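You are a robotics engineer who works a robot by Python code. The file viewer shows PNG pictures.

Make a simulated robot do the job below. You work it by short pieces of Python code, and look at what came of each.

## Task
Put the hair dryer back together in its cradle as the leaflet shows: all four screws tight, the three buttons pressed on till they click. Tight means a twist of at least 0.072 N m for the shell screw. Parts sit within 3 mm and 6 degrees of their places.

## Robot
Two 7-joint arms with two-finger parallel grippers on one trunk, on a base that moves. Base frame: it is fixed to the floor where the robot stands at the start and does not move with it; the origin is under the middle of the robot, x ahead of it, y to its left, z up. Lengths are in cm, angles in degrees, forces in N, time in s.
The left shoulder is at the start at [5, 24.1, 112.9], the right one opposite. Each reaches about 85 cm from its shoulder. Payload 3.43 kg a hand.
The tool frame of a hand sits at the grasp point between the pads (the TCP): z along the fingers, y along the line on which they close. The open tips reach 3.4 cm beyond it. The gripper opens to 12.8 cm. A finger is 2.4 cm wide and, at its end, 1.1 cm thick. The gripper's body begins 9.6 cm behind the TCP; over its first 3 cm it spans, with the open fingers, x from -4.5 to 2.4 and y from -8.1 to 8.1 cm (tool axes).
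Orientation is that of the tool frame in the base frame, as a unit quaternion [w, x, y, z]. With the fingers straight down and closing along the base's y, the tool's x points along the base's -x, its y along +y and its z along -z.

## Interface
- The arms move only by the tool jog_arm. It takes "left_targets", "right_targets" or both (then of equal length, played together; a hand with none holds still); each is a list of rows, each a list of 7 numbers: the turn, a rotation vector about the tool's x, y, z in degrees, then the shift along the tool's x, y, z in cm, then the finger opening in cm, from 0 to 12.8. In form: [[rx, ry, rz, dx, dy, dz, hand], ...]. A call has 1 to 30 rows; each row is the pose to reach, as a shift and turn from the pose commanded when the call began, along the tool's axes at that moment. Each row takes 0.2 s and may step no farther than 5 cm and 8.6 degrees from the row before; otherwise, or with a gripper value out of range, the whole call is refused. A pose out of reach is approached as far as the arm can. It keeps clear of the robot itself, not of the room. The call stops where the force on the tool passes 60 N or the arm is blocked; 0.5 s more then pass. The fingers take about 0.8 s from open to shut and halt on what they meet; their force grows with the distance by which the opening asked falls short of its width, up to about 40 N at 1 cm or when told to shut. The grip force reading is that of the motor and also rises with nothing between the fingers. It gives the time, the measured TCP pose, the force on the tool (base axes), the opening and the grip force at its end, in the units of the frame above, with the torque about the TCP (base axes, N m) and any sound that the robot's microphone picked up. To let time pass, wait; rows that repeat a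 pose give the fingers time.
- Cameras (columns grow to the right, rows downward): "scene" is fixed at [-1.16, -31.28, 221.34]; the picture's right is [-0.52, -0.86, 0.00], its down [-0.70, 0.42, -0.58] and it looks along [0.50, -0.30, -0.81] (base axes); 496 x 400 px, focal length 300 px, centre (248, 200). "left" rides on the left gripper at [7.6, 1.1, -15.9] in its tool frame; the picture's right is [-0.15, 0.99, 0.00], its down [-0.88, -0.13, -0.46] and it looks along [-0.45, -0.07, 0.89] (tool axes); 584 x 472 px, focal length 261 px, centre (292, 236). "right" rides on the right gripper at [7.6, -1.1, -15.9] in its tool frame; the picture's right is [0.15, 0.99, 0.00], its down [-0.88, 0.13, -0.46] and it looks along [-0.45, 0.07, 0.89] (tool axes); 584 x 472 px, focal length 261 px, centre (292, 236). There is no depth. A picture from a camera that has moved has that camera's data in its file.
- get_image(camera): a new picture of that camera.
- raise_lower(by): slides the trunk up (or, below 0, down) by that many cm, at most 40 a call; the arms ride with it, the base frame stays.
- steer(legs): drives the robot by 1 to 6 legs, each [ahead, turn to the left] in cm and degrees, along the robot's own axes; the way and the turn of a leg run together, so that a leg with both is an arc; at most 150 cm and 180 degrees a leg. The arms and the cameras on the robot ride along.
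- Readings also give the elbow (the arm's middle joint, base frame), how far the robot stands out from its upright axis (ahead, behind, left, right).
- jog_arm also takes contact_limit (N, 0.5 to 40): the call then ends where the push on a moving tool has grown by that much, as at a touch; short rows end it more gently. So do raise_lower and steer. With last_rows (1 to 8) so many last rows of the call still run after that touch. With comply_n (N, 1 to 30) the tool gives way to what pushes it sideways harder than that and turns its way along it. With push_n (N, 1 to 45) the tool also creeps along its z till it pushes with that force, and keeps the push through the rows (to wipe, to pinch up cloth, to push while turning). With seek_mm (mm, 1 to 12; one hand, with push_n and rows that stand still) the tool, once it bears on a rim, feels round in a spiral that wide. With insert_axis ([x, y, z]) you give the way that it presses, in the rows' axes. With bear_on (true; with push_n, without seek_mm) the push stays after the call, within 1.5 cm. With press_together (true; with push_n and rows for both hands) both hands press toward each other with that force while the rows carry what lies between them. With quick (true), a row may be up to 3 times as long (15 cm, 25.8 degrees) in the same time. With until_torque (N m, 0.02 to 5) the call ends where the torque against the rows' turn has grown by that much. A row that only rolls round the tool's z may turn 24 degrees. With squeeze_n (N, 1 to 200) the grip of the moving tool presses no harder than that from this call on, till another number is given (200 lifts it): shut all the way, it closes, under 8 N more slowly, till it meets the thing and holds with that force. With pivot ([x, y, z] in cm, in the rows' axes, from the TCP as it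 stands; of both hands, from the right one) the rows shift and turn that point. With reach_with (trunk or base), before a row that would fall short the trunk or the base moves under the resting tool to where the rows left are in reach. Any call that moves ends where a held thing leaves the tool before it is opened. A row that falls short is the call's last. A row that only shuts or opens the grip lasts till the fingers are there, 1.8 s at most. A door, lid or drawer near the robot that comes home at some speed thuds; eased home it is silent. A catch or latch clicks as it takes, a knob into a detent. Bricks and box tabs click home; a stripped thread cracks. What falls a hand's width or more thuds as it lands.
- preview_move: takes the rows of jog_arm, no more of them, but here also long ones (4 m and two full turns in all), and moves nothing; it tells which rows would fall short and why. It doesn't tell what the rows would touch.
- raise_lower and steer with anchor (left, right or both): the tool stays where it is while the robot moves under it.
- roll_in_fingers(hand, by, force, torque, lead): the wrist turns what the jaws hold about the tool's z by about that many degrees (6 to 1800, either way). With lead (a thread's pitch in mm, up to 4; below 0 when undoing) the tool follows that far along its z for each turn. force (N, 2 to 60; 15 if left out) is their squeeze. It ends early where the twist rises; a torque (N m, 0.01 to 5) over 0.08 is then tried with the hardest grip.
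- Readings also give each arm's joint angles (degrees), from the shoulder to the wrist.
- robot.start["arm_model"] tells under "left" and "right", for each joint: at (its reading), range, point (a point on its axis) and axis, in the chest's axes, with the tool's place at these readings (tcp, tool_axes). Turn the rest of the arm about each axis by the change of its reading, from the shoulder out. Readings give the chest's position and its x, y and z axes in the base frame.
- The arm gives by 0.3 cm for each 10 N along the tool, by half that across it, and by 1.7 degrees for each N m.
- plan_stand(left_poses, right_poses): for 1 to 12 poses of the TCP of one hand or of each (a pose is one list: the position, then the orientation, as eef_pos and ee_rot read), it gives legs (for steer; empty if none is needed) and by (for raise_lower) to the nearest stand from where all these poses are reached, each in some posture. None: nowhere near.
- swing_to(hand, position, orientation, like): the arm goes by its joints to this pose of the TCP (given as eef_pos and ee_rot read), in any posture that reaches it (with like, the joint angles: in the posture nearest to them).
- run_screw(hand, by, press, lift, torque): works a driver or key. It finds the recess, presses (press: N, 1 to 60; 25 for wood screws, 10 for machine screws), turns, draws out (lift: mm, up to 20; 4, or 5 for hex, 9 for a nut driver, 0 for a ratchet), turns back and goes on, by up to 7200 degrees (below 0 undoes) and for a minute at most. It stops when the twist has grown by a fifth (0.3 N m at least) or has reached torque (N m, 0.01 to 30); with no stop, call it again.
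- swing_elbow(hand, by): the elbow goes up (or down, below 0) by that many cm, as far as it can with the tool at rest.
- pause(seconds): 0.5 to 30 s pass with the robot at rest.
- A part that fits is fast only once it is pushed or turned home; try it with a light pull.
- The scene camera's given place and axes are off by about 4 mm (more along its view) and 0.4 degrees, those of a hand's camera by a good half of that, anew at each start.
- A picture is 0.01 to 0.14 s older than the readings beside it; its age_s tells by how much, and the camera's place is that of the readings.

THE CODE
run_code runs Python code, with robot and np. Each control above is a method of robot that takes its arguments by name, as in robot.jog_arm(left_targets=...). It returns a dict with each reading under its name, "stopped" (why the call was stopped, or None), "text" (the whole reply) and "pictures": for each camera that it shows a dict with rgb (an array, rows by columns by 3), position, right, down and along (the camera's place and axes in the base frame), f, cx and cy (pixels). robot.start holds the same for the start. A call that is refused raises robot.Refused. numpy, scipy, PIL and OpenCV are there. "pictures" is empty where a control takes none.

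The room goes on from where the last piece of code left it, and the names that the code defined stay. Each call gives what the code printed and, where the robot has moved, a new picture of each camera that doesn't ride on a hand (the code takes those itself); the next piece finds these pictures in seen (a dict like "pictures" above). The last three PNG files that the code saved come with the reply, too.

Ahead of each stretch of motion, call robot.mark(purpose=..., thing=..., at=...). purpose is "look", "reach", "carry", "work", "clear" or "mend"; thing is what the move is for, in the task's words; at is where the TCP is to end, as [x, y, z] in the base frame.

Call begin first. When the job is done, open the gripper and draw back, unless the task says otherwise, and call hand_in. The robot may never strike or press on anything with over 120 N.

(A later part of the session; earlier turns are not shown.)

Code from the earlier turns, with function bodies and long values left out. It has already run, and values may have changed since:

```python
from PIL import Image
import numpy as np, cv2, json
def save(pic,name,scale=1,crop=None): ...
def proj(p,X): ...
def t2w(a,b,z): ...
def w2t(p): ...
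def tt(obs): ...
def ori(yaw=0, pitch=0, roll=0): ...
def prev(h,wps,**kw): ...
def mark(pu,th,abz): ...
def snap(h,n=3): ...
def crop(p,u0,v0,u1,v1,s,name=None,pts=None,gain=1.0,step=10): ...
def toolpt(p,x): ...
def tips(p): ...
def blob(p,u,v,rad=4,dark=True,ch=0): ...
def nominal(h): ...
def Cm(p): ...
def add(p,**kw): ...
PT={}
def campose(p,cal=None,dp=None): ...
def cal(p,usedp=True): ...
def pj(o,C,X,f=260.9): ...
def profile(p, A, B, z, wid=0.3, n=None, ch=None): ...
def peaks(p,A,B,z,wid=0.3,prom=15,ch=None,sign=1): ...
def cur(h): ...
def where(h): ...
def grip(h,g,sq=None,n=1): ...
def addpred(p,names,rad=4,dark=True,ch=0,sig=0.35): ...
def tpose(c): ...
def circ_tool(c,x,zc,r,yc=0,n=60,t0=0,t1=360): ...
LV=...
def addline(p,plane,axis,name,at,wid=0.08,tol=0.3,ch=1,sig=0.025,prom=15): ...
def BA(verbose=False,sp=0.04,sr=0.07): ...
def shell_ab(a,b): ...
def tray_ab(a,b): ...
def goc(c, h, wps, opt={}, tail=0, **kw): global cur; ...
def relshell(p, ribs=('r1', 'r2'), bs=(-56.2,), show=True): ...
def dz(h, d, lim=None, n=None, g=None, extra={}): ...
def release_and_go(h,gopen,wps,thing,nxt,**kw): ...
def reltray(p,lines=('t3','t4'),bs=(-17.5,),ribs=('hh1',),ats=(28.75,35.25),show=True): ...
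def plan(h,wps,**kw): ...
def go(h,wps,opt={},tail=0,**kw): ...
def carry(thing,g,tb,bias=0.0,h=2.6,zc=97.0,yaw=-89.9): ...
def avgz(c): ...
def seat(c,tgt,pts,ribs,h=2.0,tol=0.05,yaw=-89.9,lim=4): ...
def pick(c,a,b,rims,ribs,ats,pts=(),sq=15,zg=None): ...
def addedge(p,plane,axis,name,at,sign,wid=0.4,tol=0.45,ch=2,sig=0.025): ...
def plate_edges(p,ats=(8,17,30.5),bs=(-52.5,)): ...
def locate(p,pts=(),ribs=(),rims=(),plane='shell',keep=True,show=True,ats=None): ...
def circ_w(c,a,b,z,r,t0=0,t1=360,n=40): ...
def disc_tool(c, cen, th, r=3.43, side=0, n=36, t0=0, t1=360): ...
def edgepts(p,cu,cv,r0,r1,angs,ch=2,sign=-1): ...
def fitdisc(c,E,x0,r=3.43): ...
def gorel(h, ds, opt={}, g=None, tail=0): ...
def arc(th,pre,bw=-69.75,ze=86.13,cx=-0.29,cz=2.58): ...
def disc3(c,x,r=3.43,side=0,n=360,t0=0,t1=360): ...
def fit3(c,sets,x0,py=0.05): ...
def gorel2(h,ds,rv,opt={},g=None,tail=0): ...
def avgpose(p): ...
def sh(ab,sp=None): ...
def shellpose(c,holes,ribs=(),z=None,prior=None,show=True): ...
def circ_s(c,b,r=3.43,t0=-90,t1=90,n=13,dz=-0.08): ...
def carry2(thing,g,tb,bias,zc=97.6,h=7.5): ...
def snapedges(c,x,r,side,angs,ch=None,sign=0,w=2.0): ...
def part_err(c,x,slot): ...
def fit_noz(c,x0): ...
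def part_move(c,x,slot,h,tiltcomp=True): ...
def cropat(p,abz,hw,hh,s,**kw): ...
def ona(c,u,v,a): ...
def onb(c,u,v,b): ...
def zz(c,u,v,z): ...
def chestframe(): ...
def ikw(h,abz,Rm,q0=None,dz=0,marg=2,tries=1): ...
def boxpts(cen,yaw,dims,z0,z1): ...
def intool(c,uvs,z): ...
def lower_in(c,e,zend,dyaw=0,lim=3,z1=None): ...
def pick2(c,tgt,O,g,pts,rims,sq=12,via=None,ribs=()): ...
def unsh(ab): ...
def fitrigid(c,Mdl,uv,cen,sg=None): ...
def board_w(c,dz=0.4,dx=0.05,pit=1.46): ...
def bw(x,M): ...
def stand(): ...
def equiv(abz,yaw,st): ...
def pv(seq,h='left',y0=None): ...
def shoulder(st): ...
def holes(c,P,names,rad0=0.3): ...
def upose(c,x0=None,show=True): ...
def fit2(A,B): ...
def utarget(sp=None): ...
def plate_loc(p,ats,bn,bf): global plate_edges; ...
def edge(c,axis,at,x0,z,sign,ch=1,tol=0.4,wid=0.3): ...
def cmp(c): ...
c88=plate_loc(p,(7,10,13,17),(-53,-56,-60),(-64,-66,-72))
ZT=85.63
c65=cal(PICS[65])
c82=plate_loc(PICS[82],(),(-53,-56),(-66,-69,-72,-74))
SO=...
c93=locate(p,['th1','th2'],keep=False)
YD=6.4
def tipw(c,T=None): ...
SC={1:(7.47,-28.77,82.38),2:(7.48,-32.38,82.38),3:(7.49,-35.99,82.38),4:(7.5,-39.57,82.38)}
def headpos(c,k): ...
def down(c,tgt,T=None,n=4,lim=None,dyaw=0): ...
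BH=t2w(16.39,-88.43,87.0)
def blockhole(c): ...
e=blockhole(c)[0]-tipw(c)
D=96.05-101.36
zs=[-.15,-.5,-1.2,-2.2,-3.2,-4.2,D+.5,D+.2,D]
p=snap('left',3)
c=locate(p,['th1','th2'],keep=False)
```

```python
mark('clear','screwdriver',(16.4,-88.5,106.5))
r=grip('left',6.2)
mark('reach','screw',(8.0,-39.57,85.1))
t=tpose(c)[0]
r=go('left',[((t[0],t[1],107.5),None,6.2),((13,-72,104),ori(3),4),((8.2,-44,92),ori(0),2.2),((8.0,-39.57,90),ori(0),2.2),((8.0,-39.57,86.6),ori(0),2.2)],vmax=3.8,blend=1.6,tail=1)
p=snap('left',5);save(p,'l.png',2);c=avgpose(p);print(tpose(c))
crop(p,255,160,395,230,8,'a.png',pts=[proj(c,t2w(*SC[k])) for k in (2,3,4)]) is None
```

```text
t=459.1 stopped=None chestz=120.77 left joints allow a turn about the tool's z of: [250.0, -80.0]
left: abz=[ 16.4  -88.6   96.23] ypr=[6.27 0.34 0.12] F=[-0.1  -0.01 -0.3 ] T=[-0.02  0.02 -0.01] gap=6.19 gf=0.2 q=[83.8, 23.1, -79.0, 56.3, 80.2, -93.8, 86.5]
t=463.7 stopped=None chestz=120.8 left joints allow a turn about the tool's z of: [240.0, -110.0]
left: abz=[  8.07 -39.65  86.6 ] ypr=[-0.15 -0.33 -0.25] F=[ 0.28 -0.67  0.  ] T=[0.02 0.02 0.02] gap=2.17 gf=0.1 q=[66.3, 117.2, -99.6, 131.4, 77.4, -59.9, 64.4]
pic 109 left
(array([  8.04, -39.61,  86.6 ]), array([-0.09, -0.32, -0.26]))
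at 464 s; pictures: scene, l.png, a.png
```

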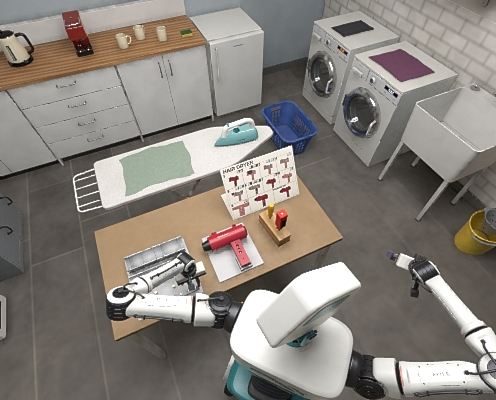

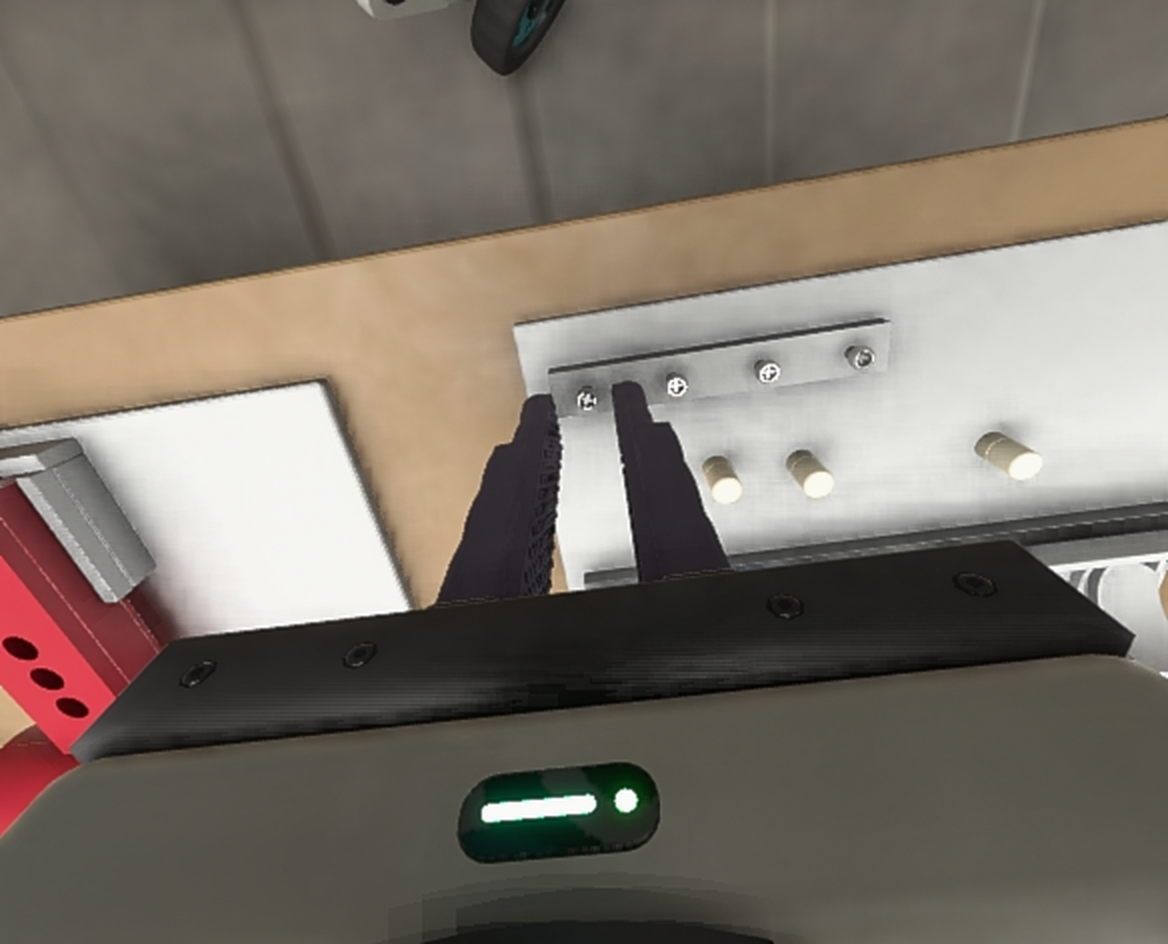

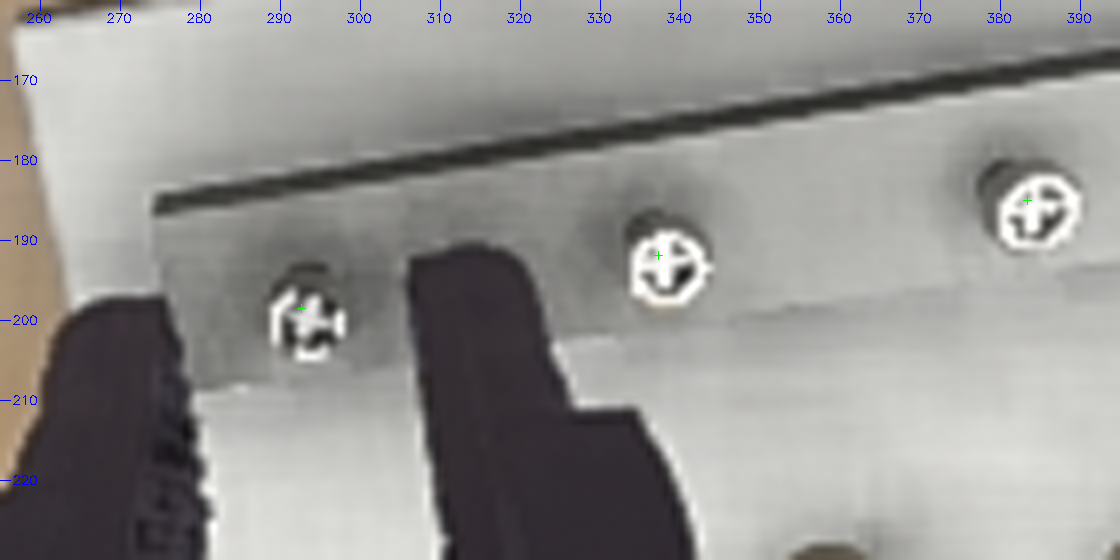

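```python
c109=locate(p,[],(),[('t1',-28),('t1',-22)],'tray',keep=False) if False else c
for k,uv in ((4,(293.5,200.3)),(3,(338.5,193.4)),(2,(385,186.5)),(1,(432.5,179.0))):
    v=SO[k];print(k,zz(c109,*uv,82.38),tt([(c65,*v[0]),(c88,*v[1]),(c82,*v[2]),(c109,*uv)]))
for n in ('B1','B2','B3'):
    u,v=proj(c109,PT[n]);uu,vv=blob(c109,u,v,11,False,2);print(n,w2t(PT[n]),zz(c109,uu,vv,82.74),round(uu,1),round(vv,1))
print('plate corner',zz(c109,163,189.5,80.66),LV['pn'],LV['pl'])
print('rack near edge',zz(c109,274.5,187,81.35),zz(c109,274.5,184.3,80.55),'far',zz(c109,285,208.5,81.35))
crop(p,400,150,460,195,16,'a.png') is None
```

```text
4 [  7.66 -39.53  82.38] (array([  7.53, -39.59,  82.45]), [(0.2, 0.5), (-0.2, 0.7), (-0.5, 0.2), (-1.0, -1.1)])
3 [  7.63 -35.9   82.38] (array([  7.51, -36.01,  82.44]), [(-0.0, 0.5), (-0.0, 0.7), (-0.6, 0.3), (-1.3, -1.0)])
2 [  7.61 -32.26  82.38] (array([  7.49, -32.38,  82.41]), [(0.1, 0.7), (0.1, 0.7), (-0.7, 0.4), (-1.4, -1.1)])
1 [  7.56 -28.64  82.38] (array([  7.45, -28.78,  82.39]), [(0.1, 0.6), (0.4, 0.7), (-0.8, 0.4), (-1.7, -1.1)])
B1 [ 13.13 -21.79  82.7 ] [ 13.15 -21.68  82.74] 514.0 233.1
B2 [ 12.74 -30.34  82.74] [ 12.8  -30.23  82.74] 409.9 242.8
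B3 [ 12.43 -34.18  82.77] [ 12.53 -34.15  82.74] 363.6 246.0
plate corner [  5.6  -50.59  80.66] 5.507672409689676 -50.777663669916116
rack near edge [  6.64 -40.97  81.35] [  6.63 -41.02  80.55] far [  8.64 -40.42  81.35]
at 464 s; pictures: a.png
```

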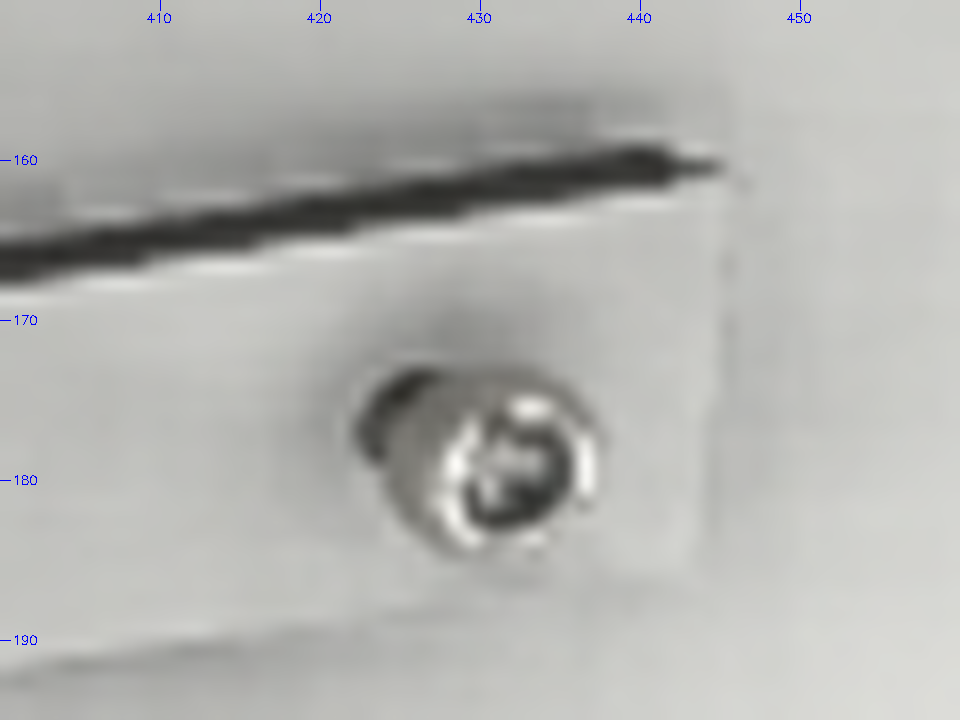

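```python
r=gorel2('left',[(0.06,0.05,-0.5),(0.1,0.08,-1.1),(0.1,0.08,-1.45)],(0,0,0),g=1.7)
r=grip('left',0,sq=15)
p=snap('left',5);c=avgpose(p);print(tpose(c))
crop(p,255,160,395,230,8,'a.png',gain=1.5) is None
```

```text
t=464.8 stopped=None chestz=120.8 left joints allow a turn about the tool's z of: [240.0, -110.0]
left: abz=[  8.15 -39.46  85.05] ypr=[-0.15 -0.33 -0.25] F=[ 0.09  0.11 -0.2 ] T=[ 0.05 -0.    0.01] gap=1.67 gf=0.1 q=[65.4, 115.7, -101.9, 130.1, 75.5, -57.3, 65.2]
t=466.6 stopped=None chestz=120.8 left joints allow a turn about the tool's z of: [240.0, -110.0]
left: abz=[  8.14 -39.46  85.06] ypr=[-0.15 -0.33 -0.25] F=[-0.33  0.26  0.1 ] T=[-0.02 -0.01 -0.03] gap=0.8 gf=15.5 q=[65.4, 115.7, -101.8, 130.1, 75.5, -57.3, 65.2]
pic 110 left
(array([  8.07, -39.47,  85.04]), array([-0.15, -0.34, -0.23]))
at 467 s; pictures: scene, a.png
```

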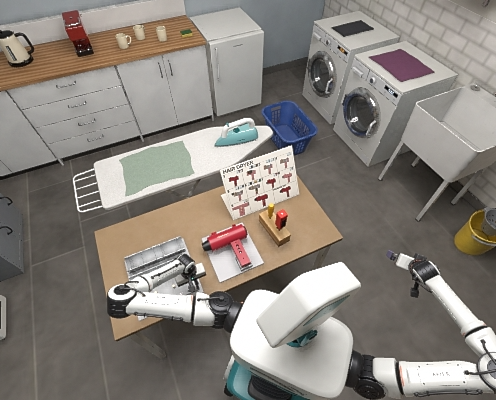

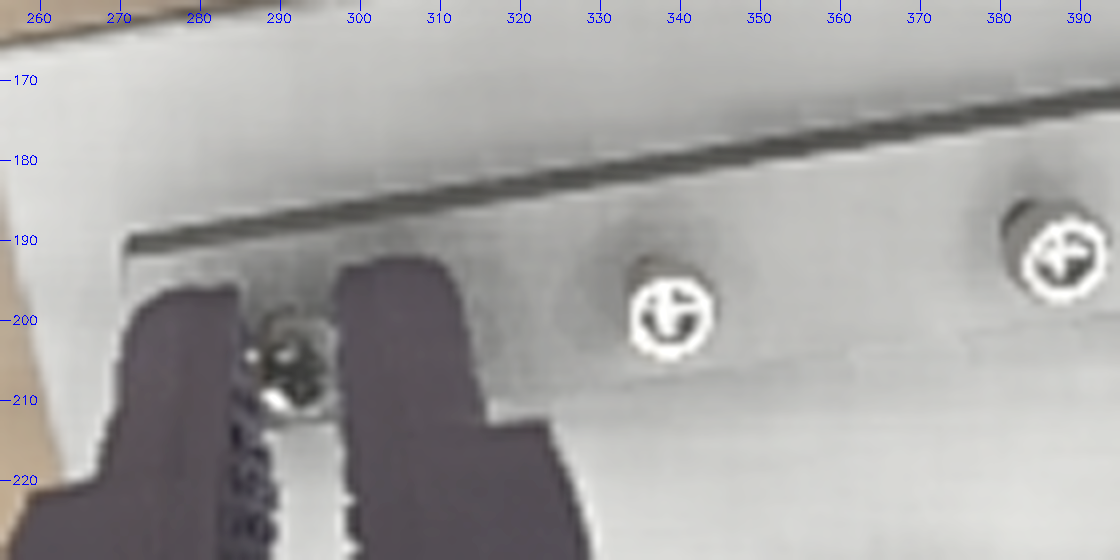

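```python
c110=c
print('head in tool',intool(c110,[(291.6,206.5)],85.04-82.42),zz(c110,338.8,199.5,82.42),zz(c110,388,192.3,82.42))
TH={'h1':(19.80,-65.55),'h2':(10.30,-65.59),'h3':(29.31,-68.70),'h4':(29.25,-56.69)}
for n in TH: PT['t'+n]=t2w(*TH[n],ZT)
mark('carry','screw',(29.72,-56.69,89.3))
t=tpose(c)[0]
r=go('left',[((t[0],t[1],88.5),ori(0),None),((19,-48,94.8),None,None),((29.72,-56.69,94.8),None,None),((29.72,-56.69,91.2),None,None)],vmax=3.2,blend=1.3,tail=1)
p=snap('left',6);save(p,'l.png',2);c=avgpose(p);print(tpose(c))
crop(p,262,175,322,225,16,'a.png',gain=1.5,pts=[proj(c,PT['th4'])],step=5) is None
```

```text
head in tool [[ 0.46 -0.04  2.62]] [  7.58 -35.98  82.42] [  7.57 -32.4   82.42]
t=469.7 stopped=None chestz=120.91 left joints allow a turn about the tool's z of: [220.0, -110.0]
left: abz=[ 29.92 -56.43  91.28] ypr=[0.3  0.34 0.13] F=[0.58 0.17 0.  ] T=[ 0.    0.   -0.02] gap=0.81 gf=15.4 q=[70.1, 72.2, -74.7, 79.1, 84.6, -85.1, 54.7]
pic 111 left
(array([ 29.91, -56.43,  91.31]), array([0.36, 0.32, 0.08]))
at 470 s; pictures: scene, l.png, a.png
```

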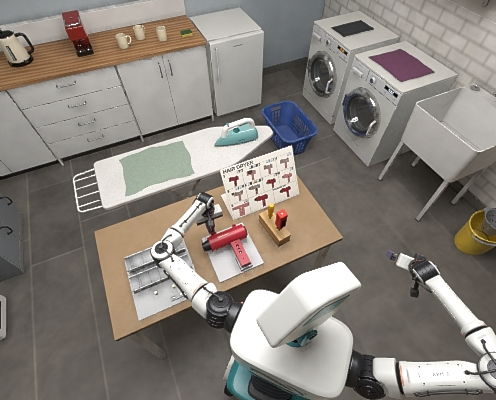

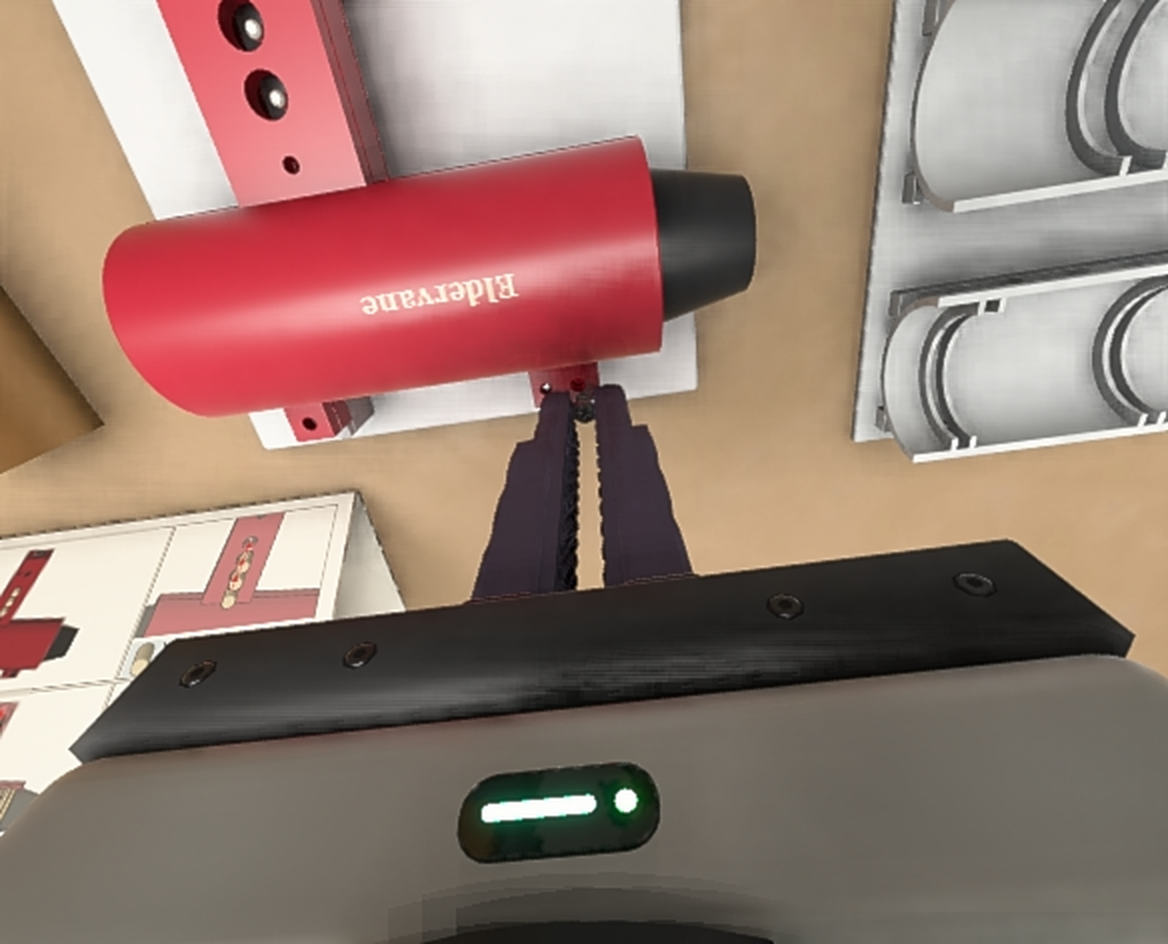

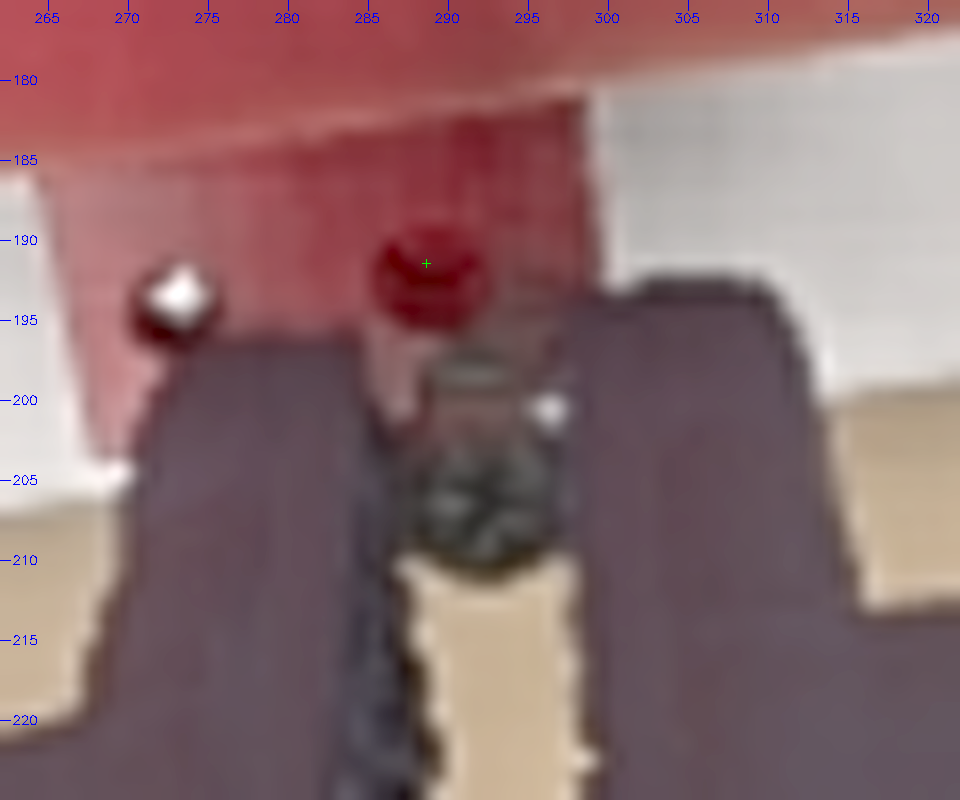

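```python
c111=c
def tproj(c,T): return proj(c,c['tcp']+c['Rt']@np.array(T))
print('head',intool(c,[(292.2,206.0)],2.62),'tip',intool(c,[(291.8,199.0)],4.5),tproj(c,(0.47,0,4.5)),tproj(c,(0.47+0.21,0,4.5)),tproj(c,(0.47,0,2.62)),tproj(c,(0.47-0.41,0,2.62)))
def holepos(c,n,z=None):
    z=z or ZT;X=PT['t'+n];u,v=proj(c,X);rad=max(3.0,0.42*261/np.linalg.norm(c['position']-X))
    uu,vv=blob(c,u,v,rad+1.5,True,1 if n in('h3','h4') else 0);uu,vv=blob(c,uu,vv,rad,True,1 if n in('h3','h4') else 0);return zz(c,uu,vv,z),np.round((uu,vv),1)
for n in ('h4','h1','h3'): print(n,holepos(c,n))
print(zz(c,289,192.4,ZT),tipw(c,np.array([0.47,0,4.5])))
print(p['rgb'][186:203,283:299,0].astype(int));print(p['rgb'][186:203,283:299,1].astype(int))
```

```text
head [[0.49 0.01 2.62]] tip [[ 0.39 -0.03  4.5 ]] [292.08 198.06] [291.69 195.62] [292.06 206.33] [292.87 211.37]
h4 (array([ 29.34, -56.68,  85.63]), array([288.9, 192.5]))
h1 (array([ 19.88, -65.53,  85.63]), array([145.5,  82.6]))
h3 (array([ 29.4 , -68.69,  85.63]), array([154.7, 212.1]))
[ 29.34 -56.68  85.63] [ 29.46 -56.43  86.81]
[[114 109 110 110 102 101 100  93  98  93  94  92  97  94  91  92]
 [113 108 109 111 105 104 103  96 102  94  94  92  97  96  90  82]
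 [113 110 110 114 110 111 110 102 106  94  88  86  94  92  86  81]
 [114 112 109 110 101  92  88  91  95  92  93  91  95  91  88  78]
 [113 112 101  75  93  86  82  84  85  87  88  87  91  90  90  78]
 [118 116  84  60  64  72  73  71  68  80  83  79  83  84  86  78]
 [119 117  84  74  56  50  52  62  78  73  78  69  68  67  73  66]
 [118 116  88  72  64  63  64  66  74  67  74  70  69  63  57  50]
 [106 104  96  70  56  56  58  57  62  68  66  61  60  59  52  47]
 [ 75  85 108  97  71  64  58  51  60  68  66  67  68  62  52  48]
 [ 52  62 100 100 104 104  81  58  54  59  65  66  66  50  50  50]
 [ 49  56  93 100 100  82  66  51  46  46  54  60  60  51  54  51]
 [ 50  55  86  98  99  60  61  66  70  70  62  58  54  59  63  53]
 [ 52  50  76  98 101  49  57  56  58  56  56  60  64  81  58  50]
 [ 53  46  49  94 103  56  70  74  75  74  73  72 117 174  89  52]
 [ 57  48  33  58  59  55  71  68  63  68  66  60  70 108  64  52]
 [ 56  47  28  34  44  53  61  63  54  54  54  60  47  48  52  54]]
[[ 36  32  33  33  25  24  24  18  26  23  27  26  33  32  33  46]
 [ 35  31  31  33  26  26  26  21  29  24  26  27  34  34  32  35]
 [ 34  32  32  35  29  30  32  26  33  26  23  23  31  30  28  34]
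 [ 35  34  32  32  20  12  10  15  23  26  32  32  36  32  32  32]
 [ 35  35  28   2  19  11   8  11  15  25  33  34  39  36  36  33]
 [ 39  40  14   0   0   7   7   4   2  21  33  33  37  35  38  36]
 [ 42  43  15  11   0   0   0   0  16  19  35  30  29  26  32  30]
 [ 44  46  21   9   5   7   6   7  16  20  38  38  36  31  26  23]
 [ 42  43  36  12   0   2   4   4  15  31  37  34  32  32  29  28]
 [ 29  38  59  46  21  16  13  12  28  40  42  42  44  40  33  32]
 [ 23  28  60  56  62  66  50  34  35  42  46  44  43  28  32  33]
 [ 29  31  58  62  64  54  47  40  37  36  39  41  40  31  36  34]
 [ 32  32  56  63  66  37  48  57  62  61  50  41  36  42  47  36]
 [ 35  30  50  66  70  26  39  41  42  41  40  44  49  69  45  35]
 [ 38  30  28  68  74  30  47  52  53  54  54  56 106 165  78  37]
 [ 42  35  18  37  33  28  46  44  41  48  47  46  60 100  54  37]
 [ 42  36  17  19  25  32  40  45  39  40  41  48  37  39  42  39]]
at 470 s; pictures: none, as the robot has not moved
```

```python
ST_=np.array([0.45,-0.01,4.5])
h=holepos(c,'h4')[0]
r=down(c,(h[0],h[1],ZT+0.35),ST_,n=3)
p=snap('left',6);c=avgpose(p);print(tpose(c),tipw(c,ST_))
for n in ('h1','h3'): print(n,holepos(c,n))
crop(p,262,175,322,225,16,'a.png',gain=1.7,pts=[proj(c,t2w(*tipw(c,ST_)[:2],ZT))],step=5) is None
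```

```text
move [-0.14 -0.24 -0.83]
t=470.6 stopped=None chestz=120.57 left joints allow a turn about the tool's z of: [220.0, -110.0]
left: abz=[ 29.63 -56.8   90.61] ypr=[0.3  0.23 0.01] F=[0.86 0.41 0.  ] T=[ 0.    0.   -0.01] gap=0.81 gf=15.0 q=[73.5, 72.1, -80.1, 79.4, 85.9, -83.3, 55.4]
pic 112 left
(array([ 29.6 , -56.78,  90.59]), array([0.34, 0.21, 0.02])) [ 29.17 -56.79  86.09]
h1 (array([ 19.78, -65.61,  85.63]), array([145.6,  85.1]))
h3 (array([ 29.36, -68.77,  85.63]), array([155.2, 217.7]))
at 471 s; pictures: scene, a.png
```

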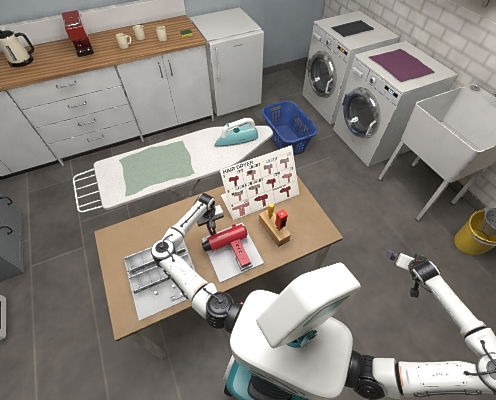

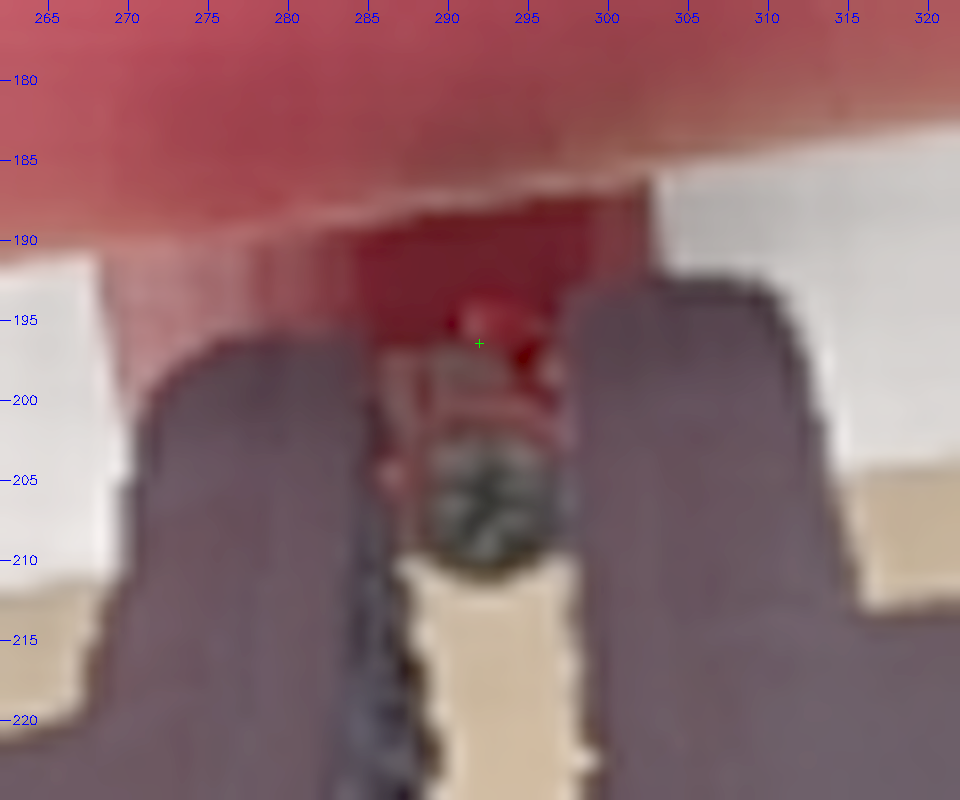

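```python
def insert(e,D,lim=2.5):
    zs=[-0.05]+list(np.linspace(-0.15,D,max(3,int(abs(D)/0.22))))
    return gorel2('left',[(e[0],e[1],z) for z in zs],(0,0,0),opt=dict(contact_limit=lim))
r=insert((0.08,0.04),-1.36)
p=snap('left',6);c=avgpose(p);print(tpose(c),tipw(c,ST_))
for n in ('h1','h3'): print(n,holepos(c,n))
crop(p,262,175,322,225,16,'a.png',gain=1.7,pts=[proj(c,t2w(*tipw(c,ST_)[:2],ZT))],step=5) is None
```

```text
t=472.0 stopped=stopped in row 4 (left hand): the force on the tool changed by as much as was asked; the commanded pose now lies on the row's line, as far along as the tool got chestz=120.57 left joints allow a turn about the tool's z of: [220.0, -110.0]|stopped in row 4 (left hand): the force on the tool changed by as much as was asked; the commanded pose now lies on the row's line, as far along as the tool got
left: abz=[ 29.73 -56.8   90.29] ypr=[0.3  0.22 0.13] F=[-0.14 -0.52  0.9 ] T=[ 0.04 -0.01 -0.01] gap=0.81 gf=15.6 q=[73.1, 71.9, -80.0, 79.0, 85.8, -83.0, 55.3]
pic 113 left
(array([ 29.66, -56.75,  90.27]), array([0.35, 0.22, 0.05])) [ 29.23 -56.76  85.77]
h1 (array([ 19.79, -65.52,  85.63]), array([143.7,  83.8]))
h3 (array([ 29.35, -68.69,  85.63]), array([153.6, 218.4]))
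at 472 s; pictures: scene, a.png
```

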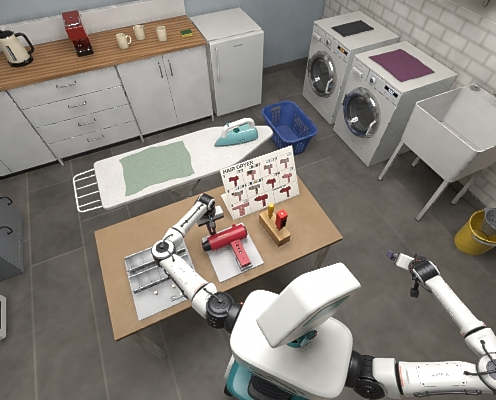

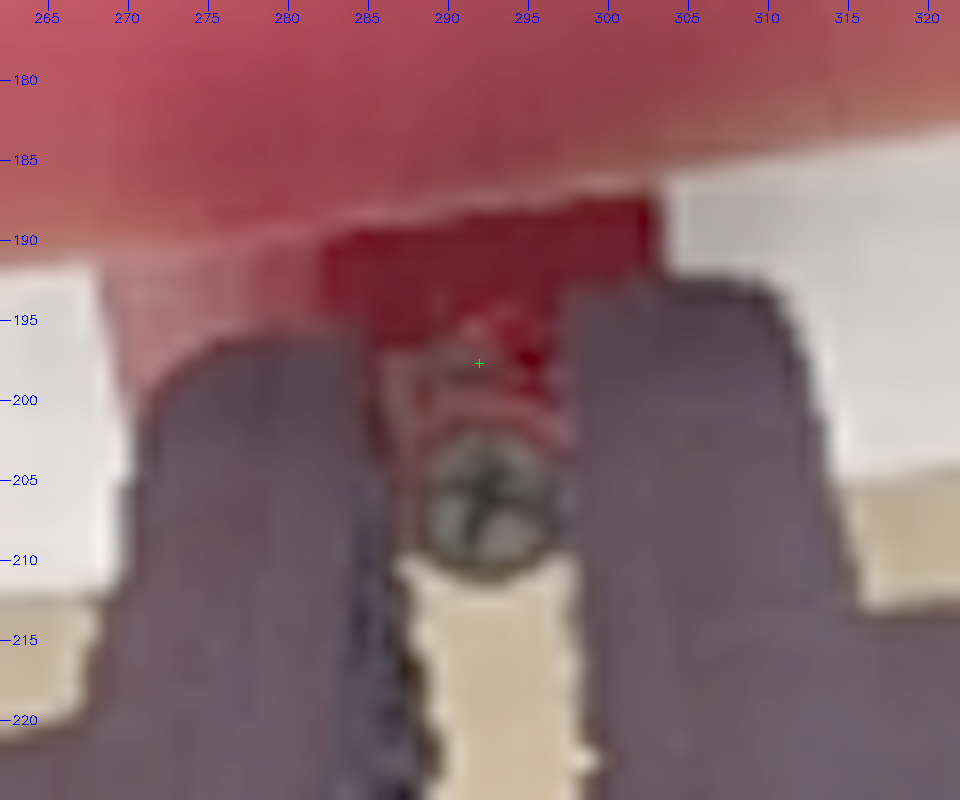

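```python
r=gorel2('left',[(0,0.04,0.1),(0,0.12,0.1),(0,0.12,0.0),(0,0.12,-0.2),(0,0.12,-0.42),(0,0.12,-0.66),(0,0.12,-0.92)],(0,0,0),opt=dict(contact_limit=2.5))
p=snap('left',6);c=avgpose(p);print(tpose(c),tipw(c,ST_))
for n in ('h1','h3'): print(n,holepos(c,n))
crop(p,262,175,322,225,16,'a.png',gain=1.7,pts=[proj(c,t2w(*tipw(c,ST_)[:2],ZT))],step=5) is None
```

```text
t=473.5 stopped=stopped in row 5 (left hand): the force on the tool changed by as much as was asked; the commanded pose now lies on the row's line, as far along as the tool got chestz=120.57 left joints allow a turn about the tool's z of: [220.0, -110.0]|stopped in row 5 (left hand): the force on the tool changed by as much as was asked; the commanded pose now lies on the row's line, as far along as the tool got
left: abz=[ 29.83 -56.73  90.17] ypr=[0.3  0.22 0.13] F=[-0.41  0.05  1.2 ] T=[ 0.05 -0.   -0.02] gap=0.81 gf=15.4 q=[73.1, 71.9, -79.9, 78.8, 85.8, -83.0, 55.0]
pic 114 left
(array([ 29.78, -56.74,  90.18]), array([0.36, 0.2 , 0.06])) [ 29.34 -56.74  85.68]
h1 (array([ 19.81, -65.57,  85.63]), array([141.6,  82.3]))
h3 (array([ 29.34, -68.71,  85.63]), array([152.2, 217.6]))
at 473 s; pictures: scene, a.png
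```

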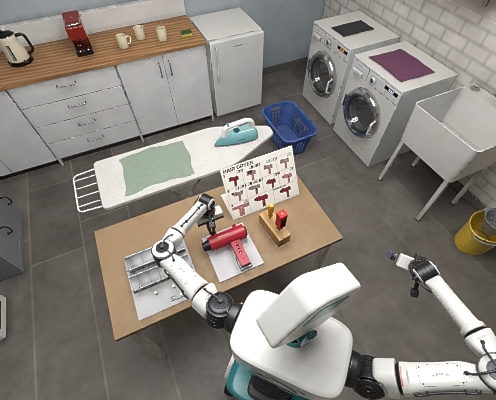

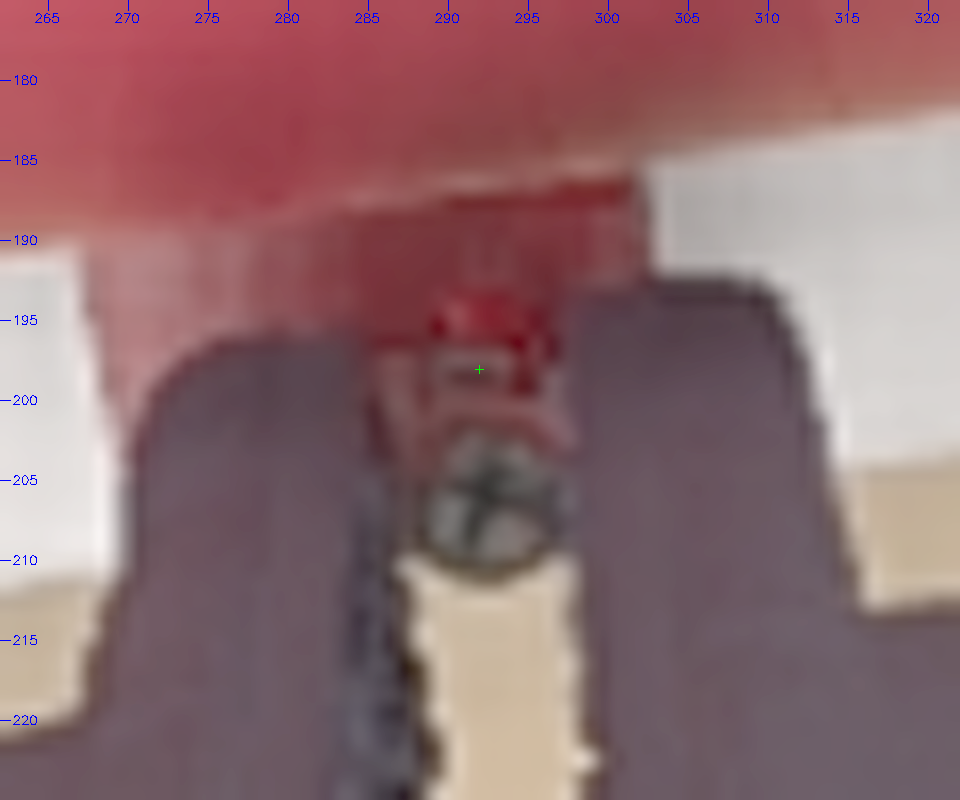

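```python
r=gorel2('left',[(-0.06,0.03,0),(-0.11,0.06,0),(-0.16,0.09,0)],(0,0,0),opt=dict(push_n=2),tail=8)
p=snap('left',6);c=avgpose(p);print(tpose(c),tipw(c,ST_))
for n in ('h1','h3'): print(n,holepos(c,n))
crop(p,262,175,322,225,16,'a.png',gain=1.7,pts=[proj(c,t2w(*tipw(c,ST_)[:2],ZT))],step=5) is None
```

```text
t=476.0 stopped=None chestz=120.57 left joints allow a turn about the tool's z of: [220.0, -110.0]
left: abz=[ 29.59 -56.6   89.35] ypr=[0.3  0.22 0.13] F=[ 0.19  0.12 -0.4 ] T=[-0.02 -0.    0.  ] gap=0.81 gf=15.6 q=[71.9, 71.9, -80.1, 79.0, 85.7, -81.7, 55.2]
pic 115 left
(array([ 29.61, -56.62,  89.3 ]), array([0.39, 0.21, 0.09])) [ 29.18 -56.62  84.8 ]
h1 (array([ 19.79, -65.52,  85.63]), array([134.4,  84. ]))
h3 (array([ 29.33, -68.63,  85.63]), array([147.2, 223.5]))
at 476 s; pictures: scene, a.png
```

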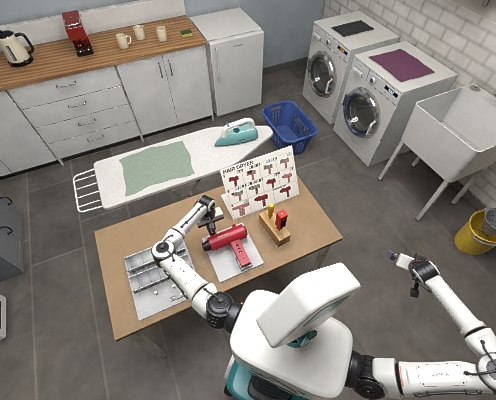

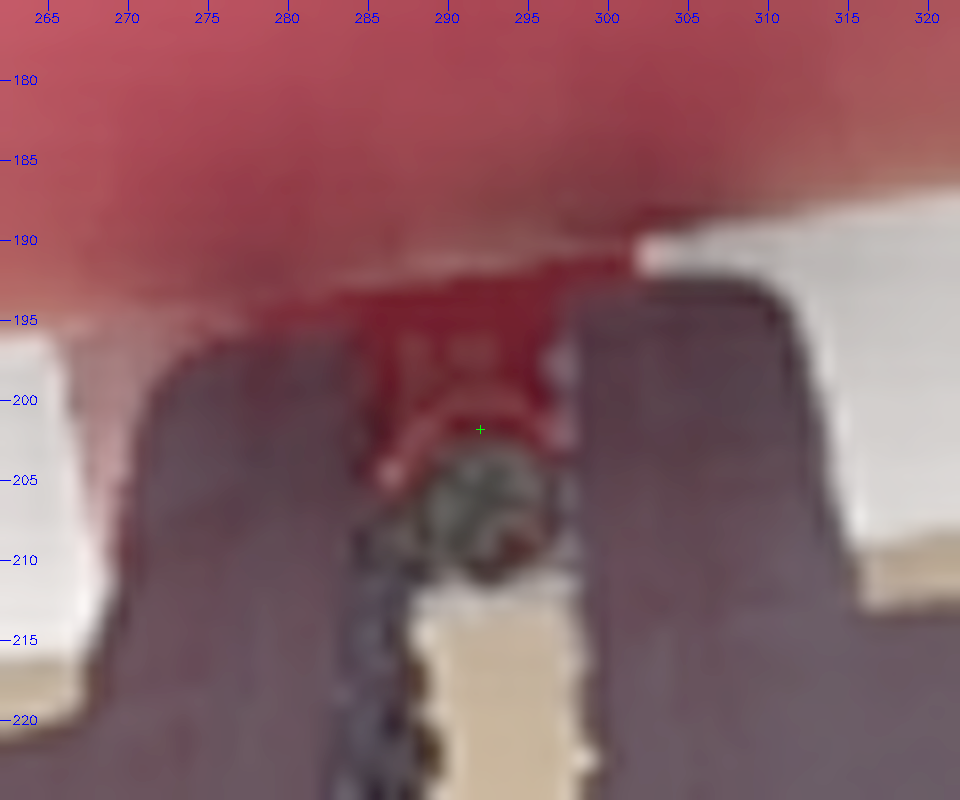

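```python
def release_to(k,dxa,via,g=1.9):
    mark('clear','screw',tuple(np.array(tpose(c)[0])+[0,0,5]))
    r=grip('left',1.6)
    tg=(SC[k][0]+0.06+dxa,SC[k][1]+0.03)
    mark('reach','screw',(*tg,85.1))
    t=tpose(c)[0]
    return go('left',[((t[0],t[1],via),ori(0),1.6),(((t[0]+tg[0])/2,(t[1]+tg[1])/2,via),None,g),((*tg,89.5),None,g),((*tg,86.5),None,g)],vmax=3.5,blend=1.4,tail=1)
r=release_to(3,0.55,94)
p=snap('left',5);c=avgpose(p);print(tpose(c))
def heads(c,ks):
    out=[]
    for k in ks:
        u,v=proj(c,t2w(*SC[k][:2],82.42));out.append((u,v))
    return out
crop(p,255,160,395,230,8,'a.png',pts=heads(c,(1,2,3))) is None
```

```text
t=476.8 stopped=None chestz=120.57 left joints allow a turn about the tool's z of: [220.0, -110.0]
left: abz=[ 29.58 -56.62  89.33] ypr=[0.3  0.22 0.13] F=[-0.11  0.09 -0.2 ] T=[-0.02 -0.03  0.01] gap=1.62 gf=0.0 q=[71.9, 71.9, -80.1, 79.0, 85.7, -81.6, 55.2]
t=479.8 stopped=None chestz=120.74 left joints allow a turn about the tool's z of: [230.0, -120.0]
left: abz=[  8.16 -35.81  86.52] ypr=[-0.27 -0.13  0.22] F=[ 0.39  0.95 -0.7 ] T=[-0.    0.01 -0.01] gap=1.9 gf=0.0 q=[67.1, 123.3, -101.9, 129.8, 79.0, -58.4, 56.1]
pic 116 left
(array([  8.13, -35.79,  86.52]), array([-0.16, -0.09,  0.22]))
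at 480 s; pictures: scene, a.png
```

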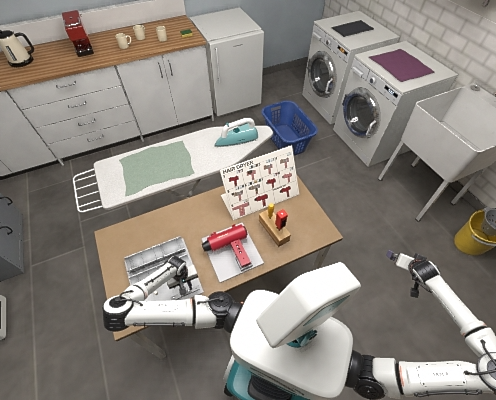

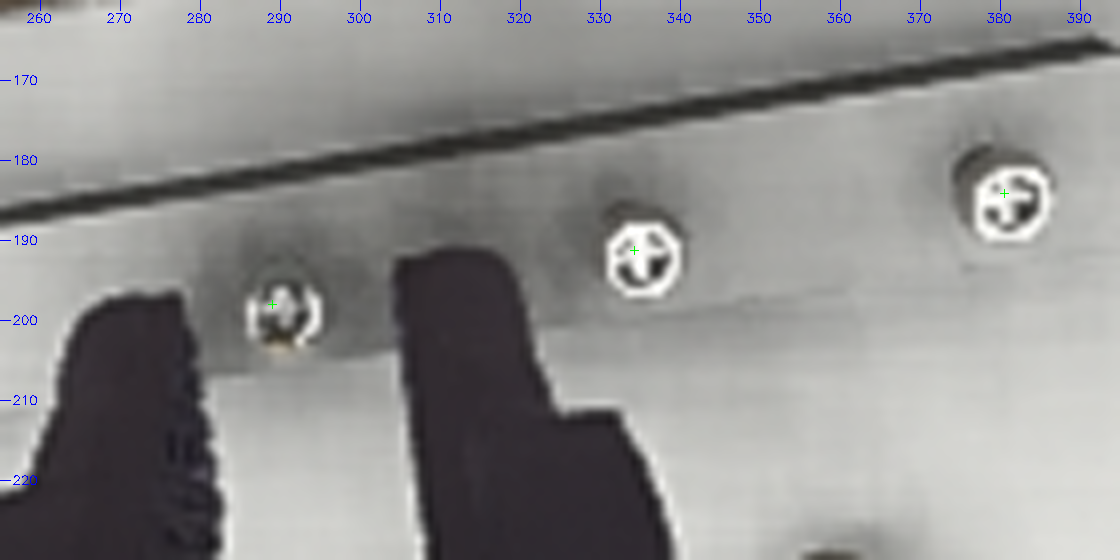

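```python
def grab(c,uv,dxa):
    h=zz(c,*uv,82.42);t=tpose(c)[0];e=np.array([h[0]+dxa,h[1],85.12])-t;print('head',h,'move',e)
    gorel2('left',[(e[0]*.6,e[1]*.6,e[2]*.35),(e[0],e[1],e[2]*.76),tuple(e)],(0,0,0))
    r=grip('left',0,sq=15)
    p=snap('left',4);c=avgpose(p);print(tpose(c));return p,c,r
def carry(c,n,dxa,via,zh=90.75):
    tg=(TH[n][0]+dxa,TH[n][1]);mark('carry','screw',(*tg,89.3));t=tpose(c)[0]
    go('left',[((t[0],t[1],88.5),ori(0),None),(((t[0]+tg[0])/2,(t[1]+tg[1])/2,via),None,None),((*tg,via),None,None),((*tg,zh),None,None)],vmax=3.2,blend=1.3,tail=1)
    p=snap('left',6);c=avgpose(p);print(tpose(c));return p,c
p,c,r=grab(c,(290.4,199.2),0.52);zg=tpose(c)[0][2]
a=crop(p,262,175,322,225,12,gain=1.7,step=5)
if 0.7<r['left_finger_gap']<0.95:
    p,c=carry(c,'h3',0.5,94.8,91.0);save(p,'l.png',2)
    b=crop(p,262,175,322,225,12,gain=1.7,step=5,pts=[proj(c,PT['th3'])]);a=np.hstack([a,b])
    for n in ('h1','h3'): print(n,holepos(c,n))
Image.fromarray(a).save('a.png')
```

```text
head [  7.6  -35.9   82.42] move [-0.02 -0.11 -1.4 ]
t=480.9 stopped=None chestz=120.34 left joints allow a turn about the tool's z of: [230.0, -120.0]
left: abz=[  8.13 -36.06  85.29] ypr=[-0.27 -0.02  0.34] F=[-0.15  0.38 -0.4 ] T=[-0.    0.02  0.  ] gap=1.9 gf=0.1 q=[66.9, 121.9, -103.6, 129.1, 77.5, -56.9, 57.2]
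t=482.0 stopped=None chestz=120.35 left joints allow a turn about the tool's z of: [230.0, -120.0]
left: abz=[  8.14 -36.07  85.28] ypr=[-0.27 -0.01  0.23] F=[ 0.27  0.24 -0.8 ] T=[-0.02  0.02 -0.01] gap=0.83 gf=17.5 q=[66.9, 121.9, -103.6, 129.1, 77.5, -56.9, 57.2]
pic 117 left
(array([  8.1 , -35.99,  85.33]), array([-0.24, -0.05,  0.25]))
t=485.9 stopped=None chestz=120.76 left joints allow a turn about the tool's z of: [230.0, -110.0]
left: abz=[ 29.96 -68.84  90.71] ypr=[-0.04 -0.11 -0.12] F=[-0.11  0.09  0.1 ] T=[ 0.   -0.03  0.02] gap=0.82 gf=17.1 q=[75.9, 51.8, -77.7, 63.3, 82.1, -87.1, 58.6]
pic 118 left
(array([ 29.91, -68.82,  90.74]), array([-0.07, -0.12, -0.14]))
h1 (array([ 19.88, -65.49,  85.63]), array([320.3,  51.1]))
h3 (array([ 29.18, -68.81,  85.63]), array([291.9, 192.7]))
at 486 s; pictures: scene, l.png, a.png
```

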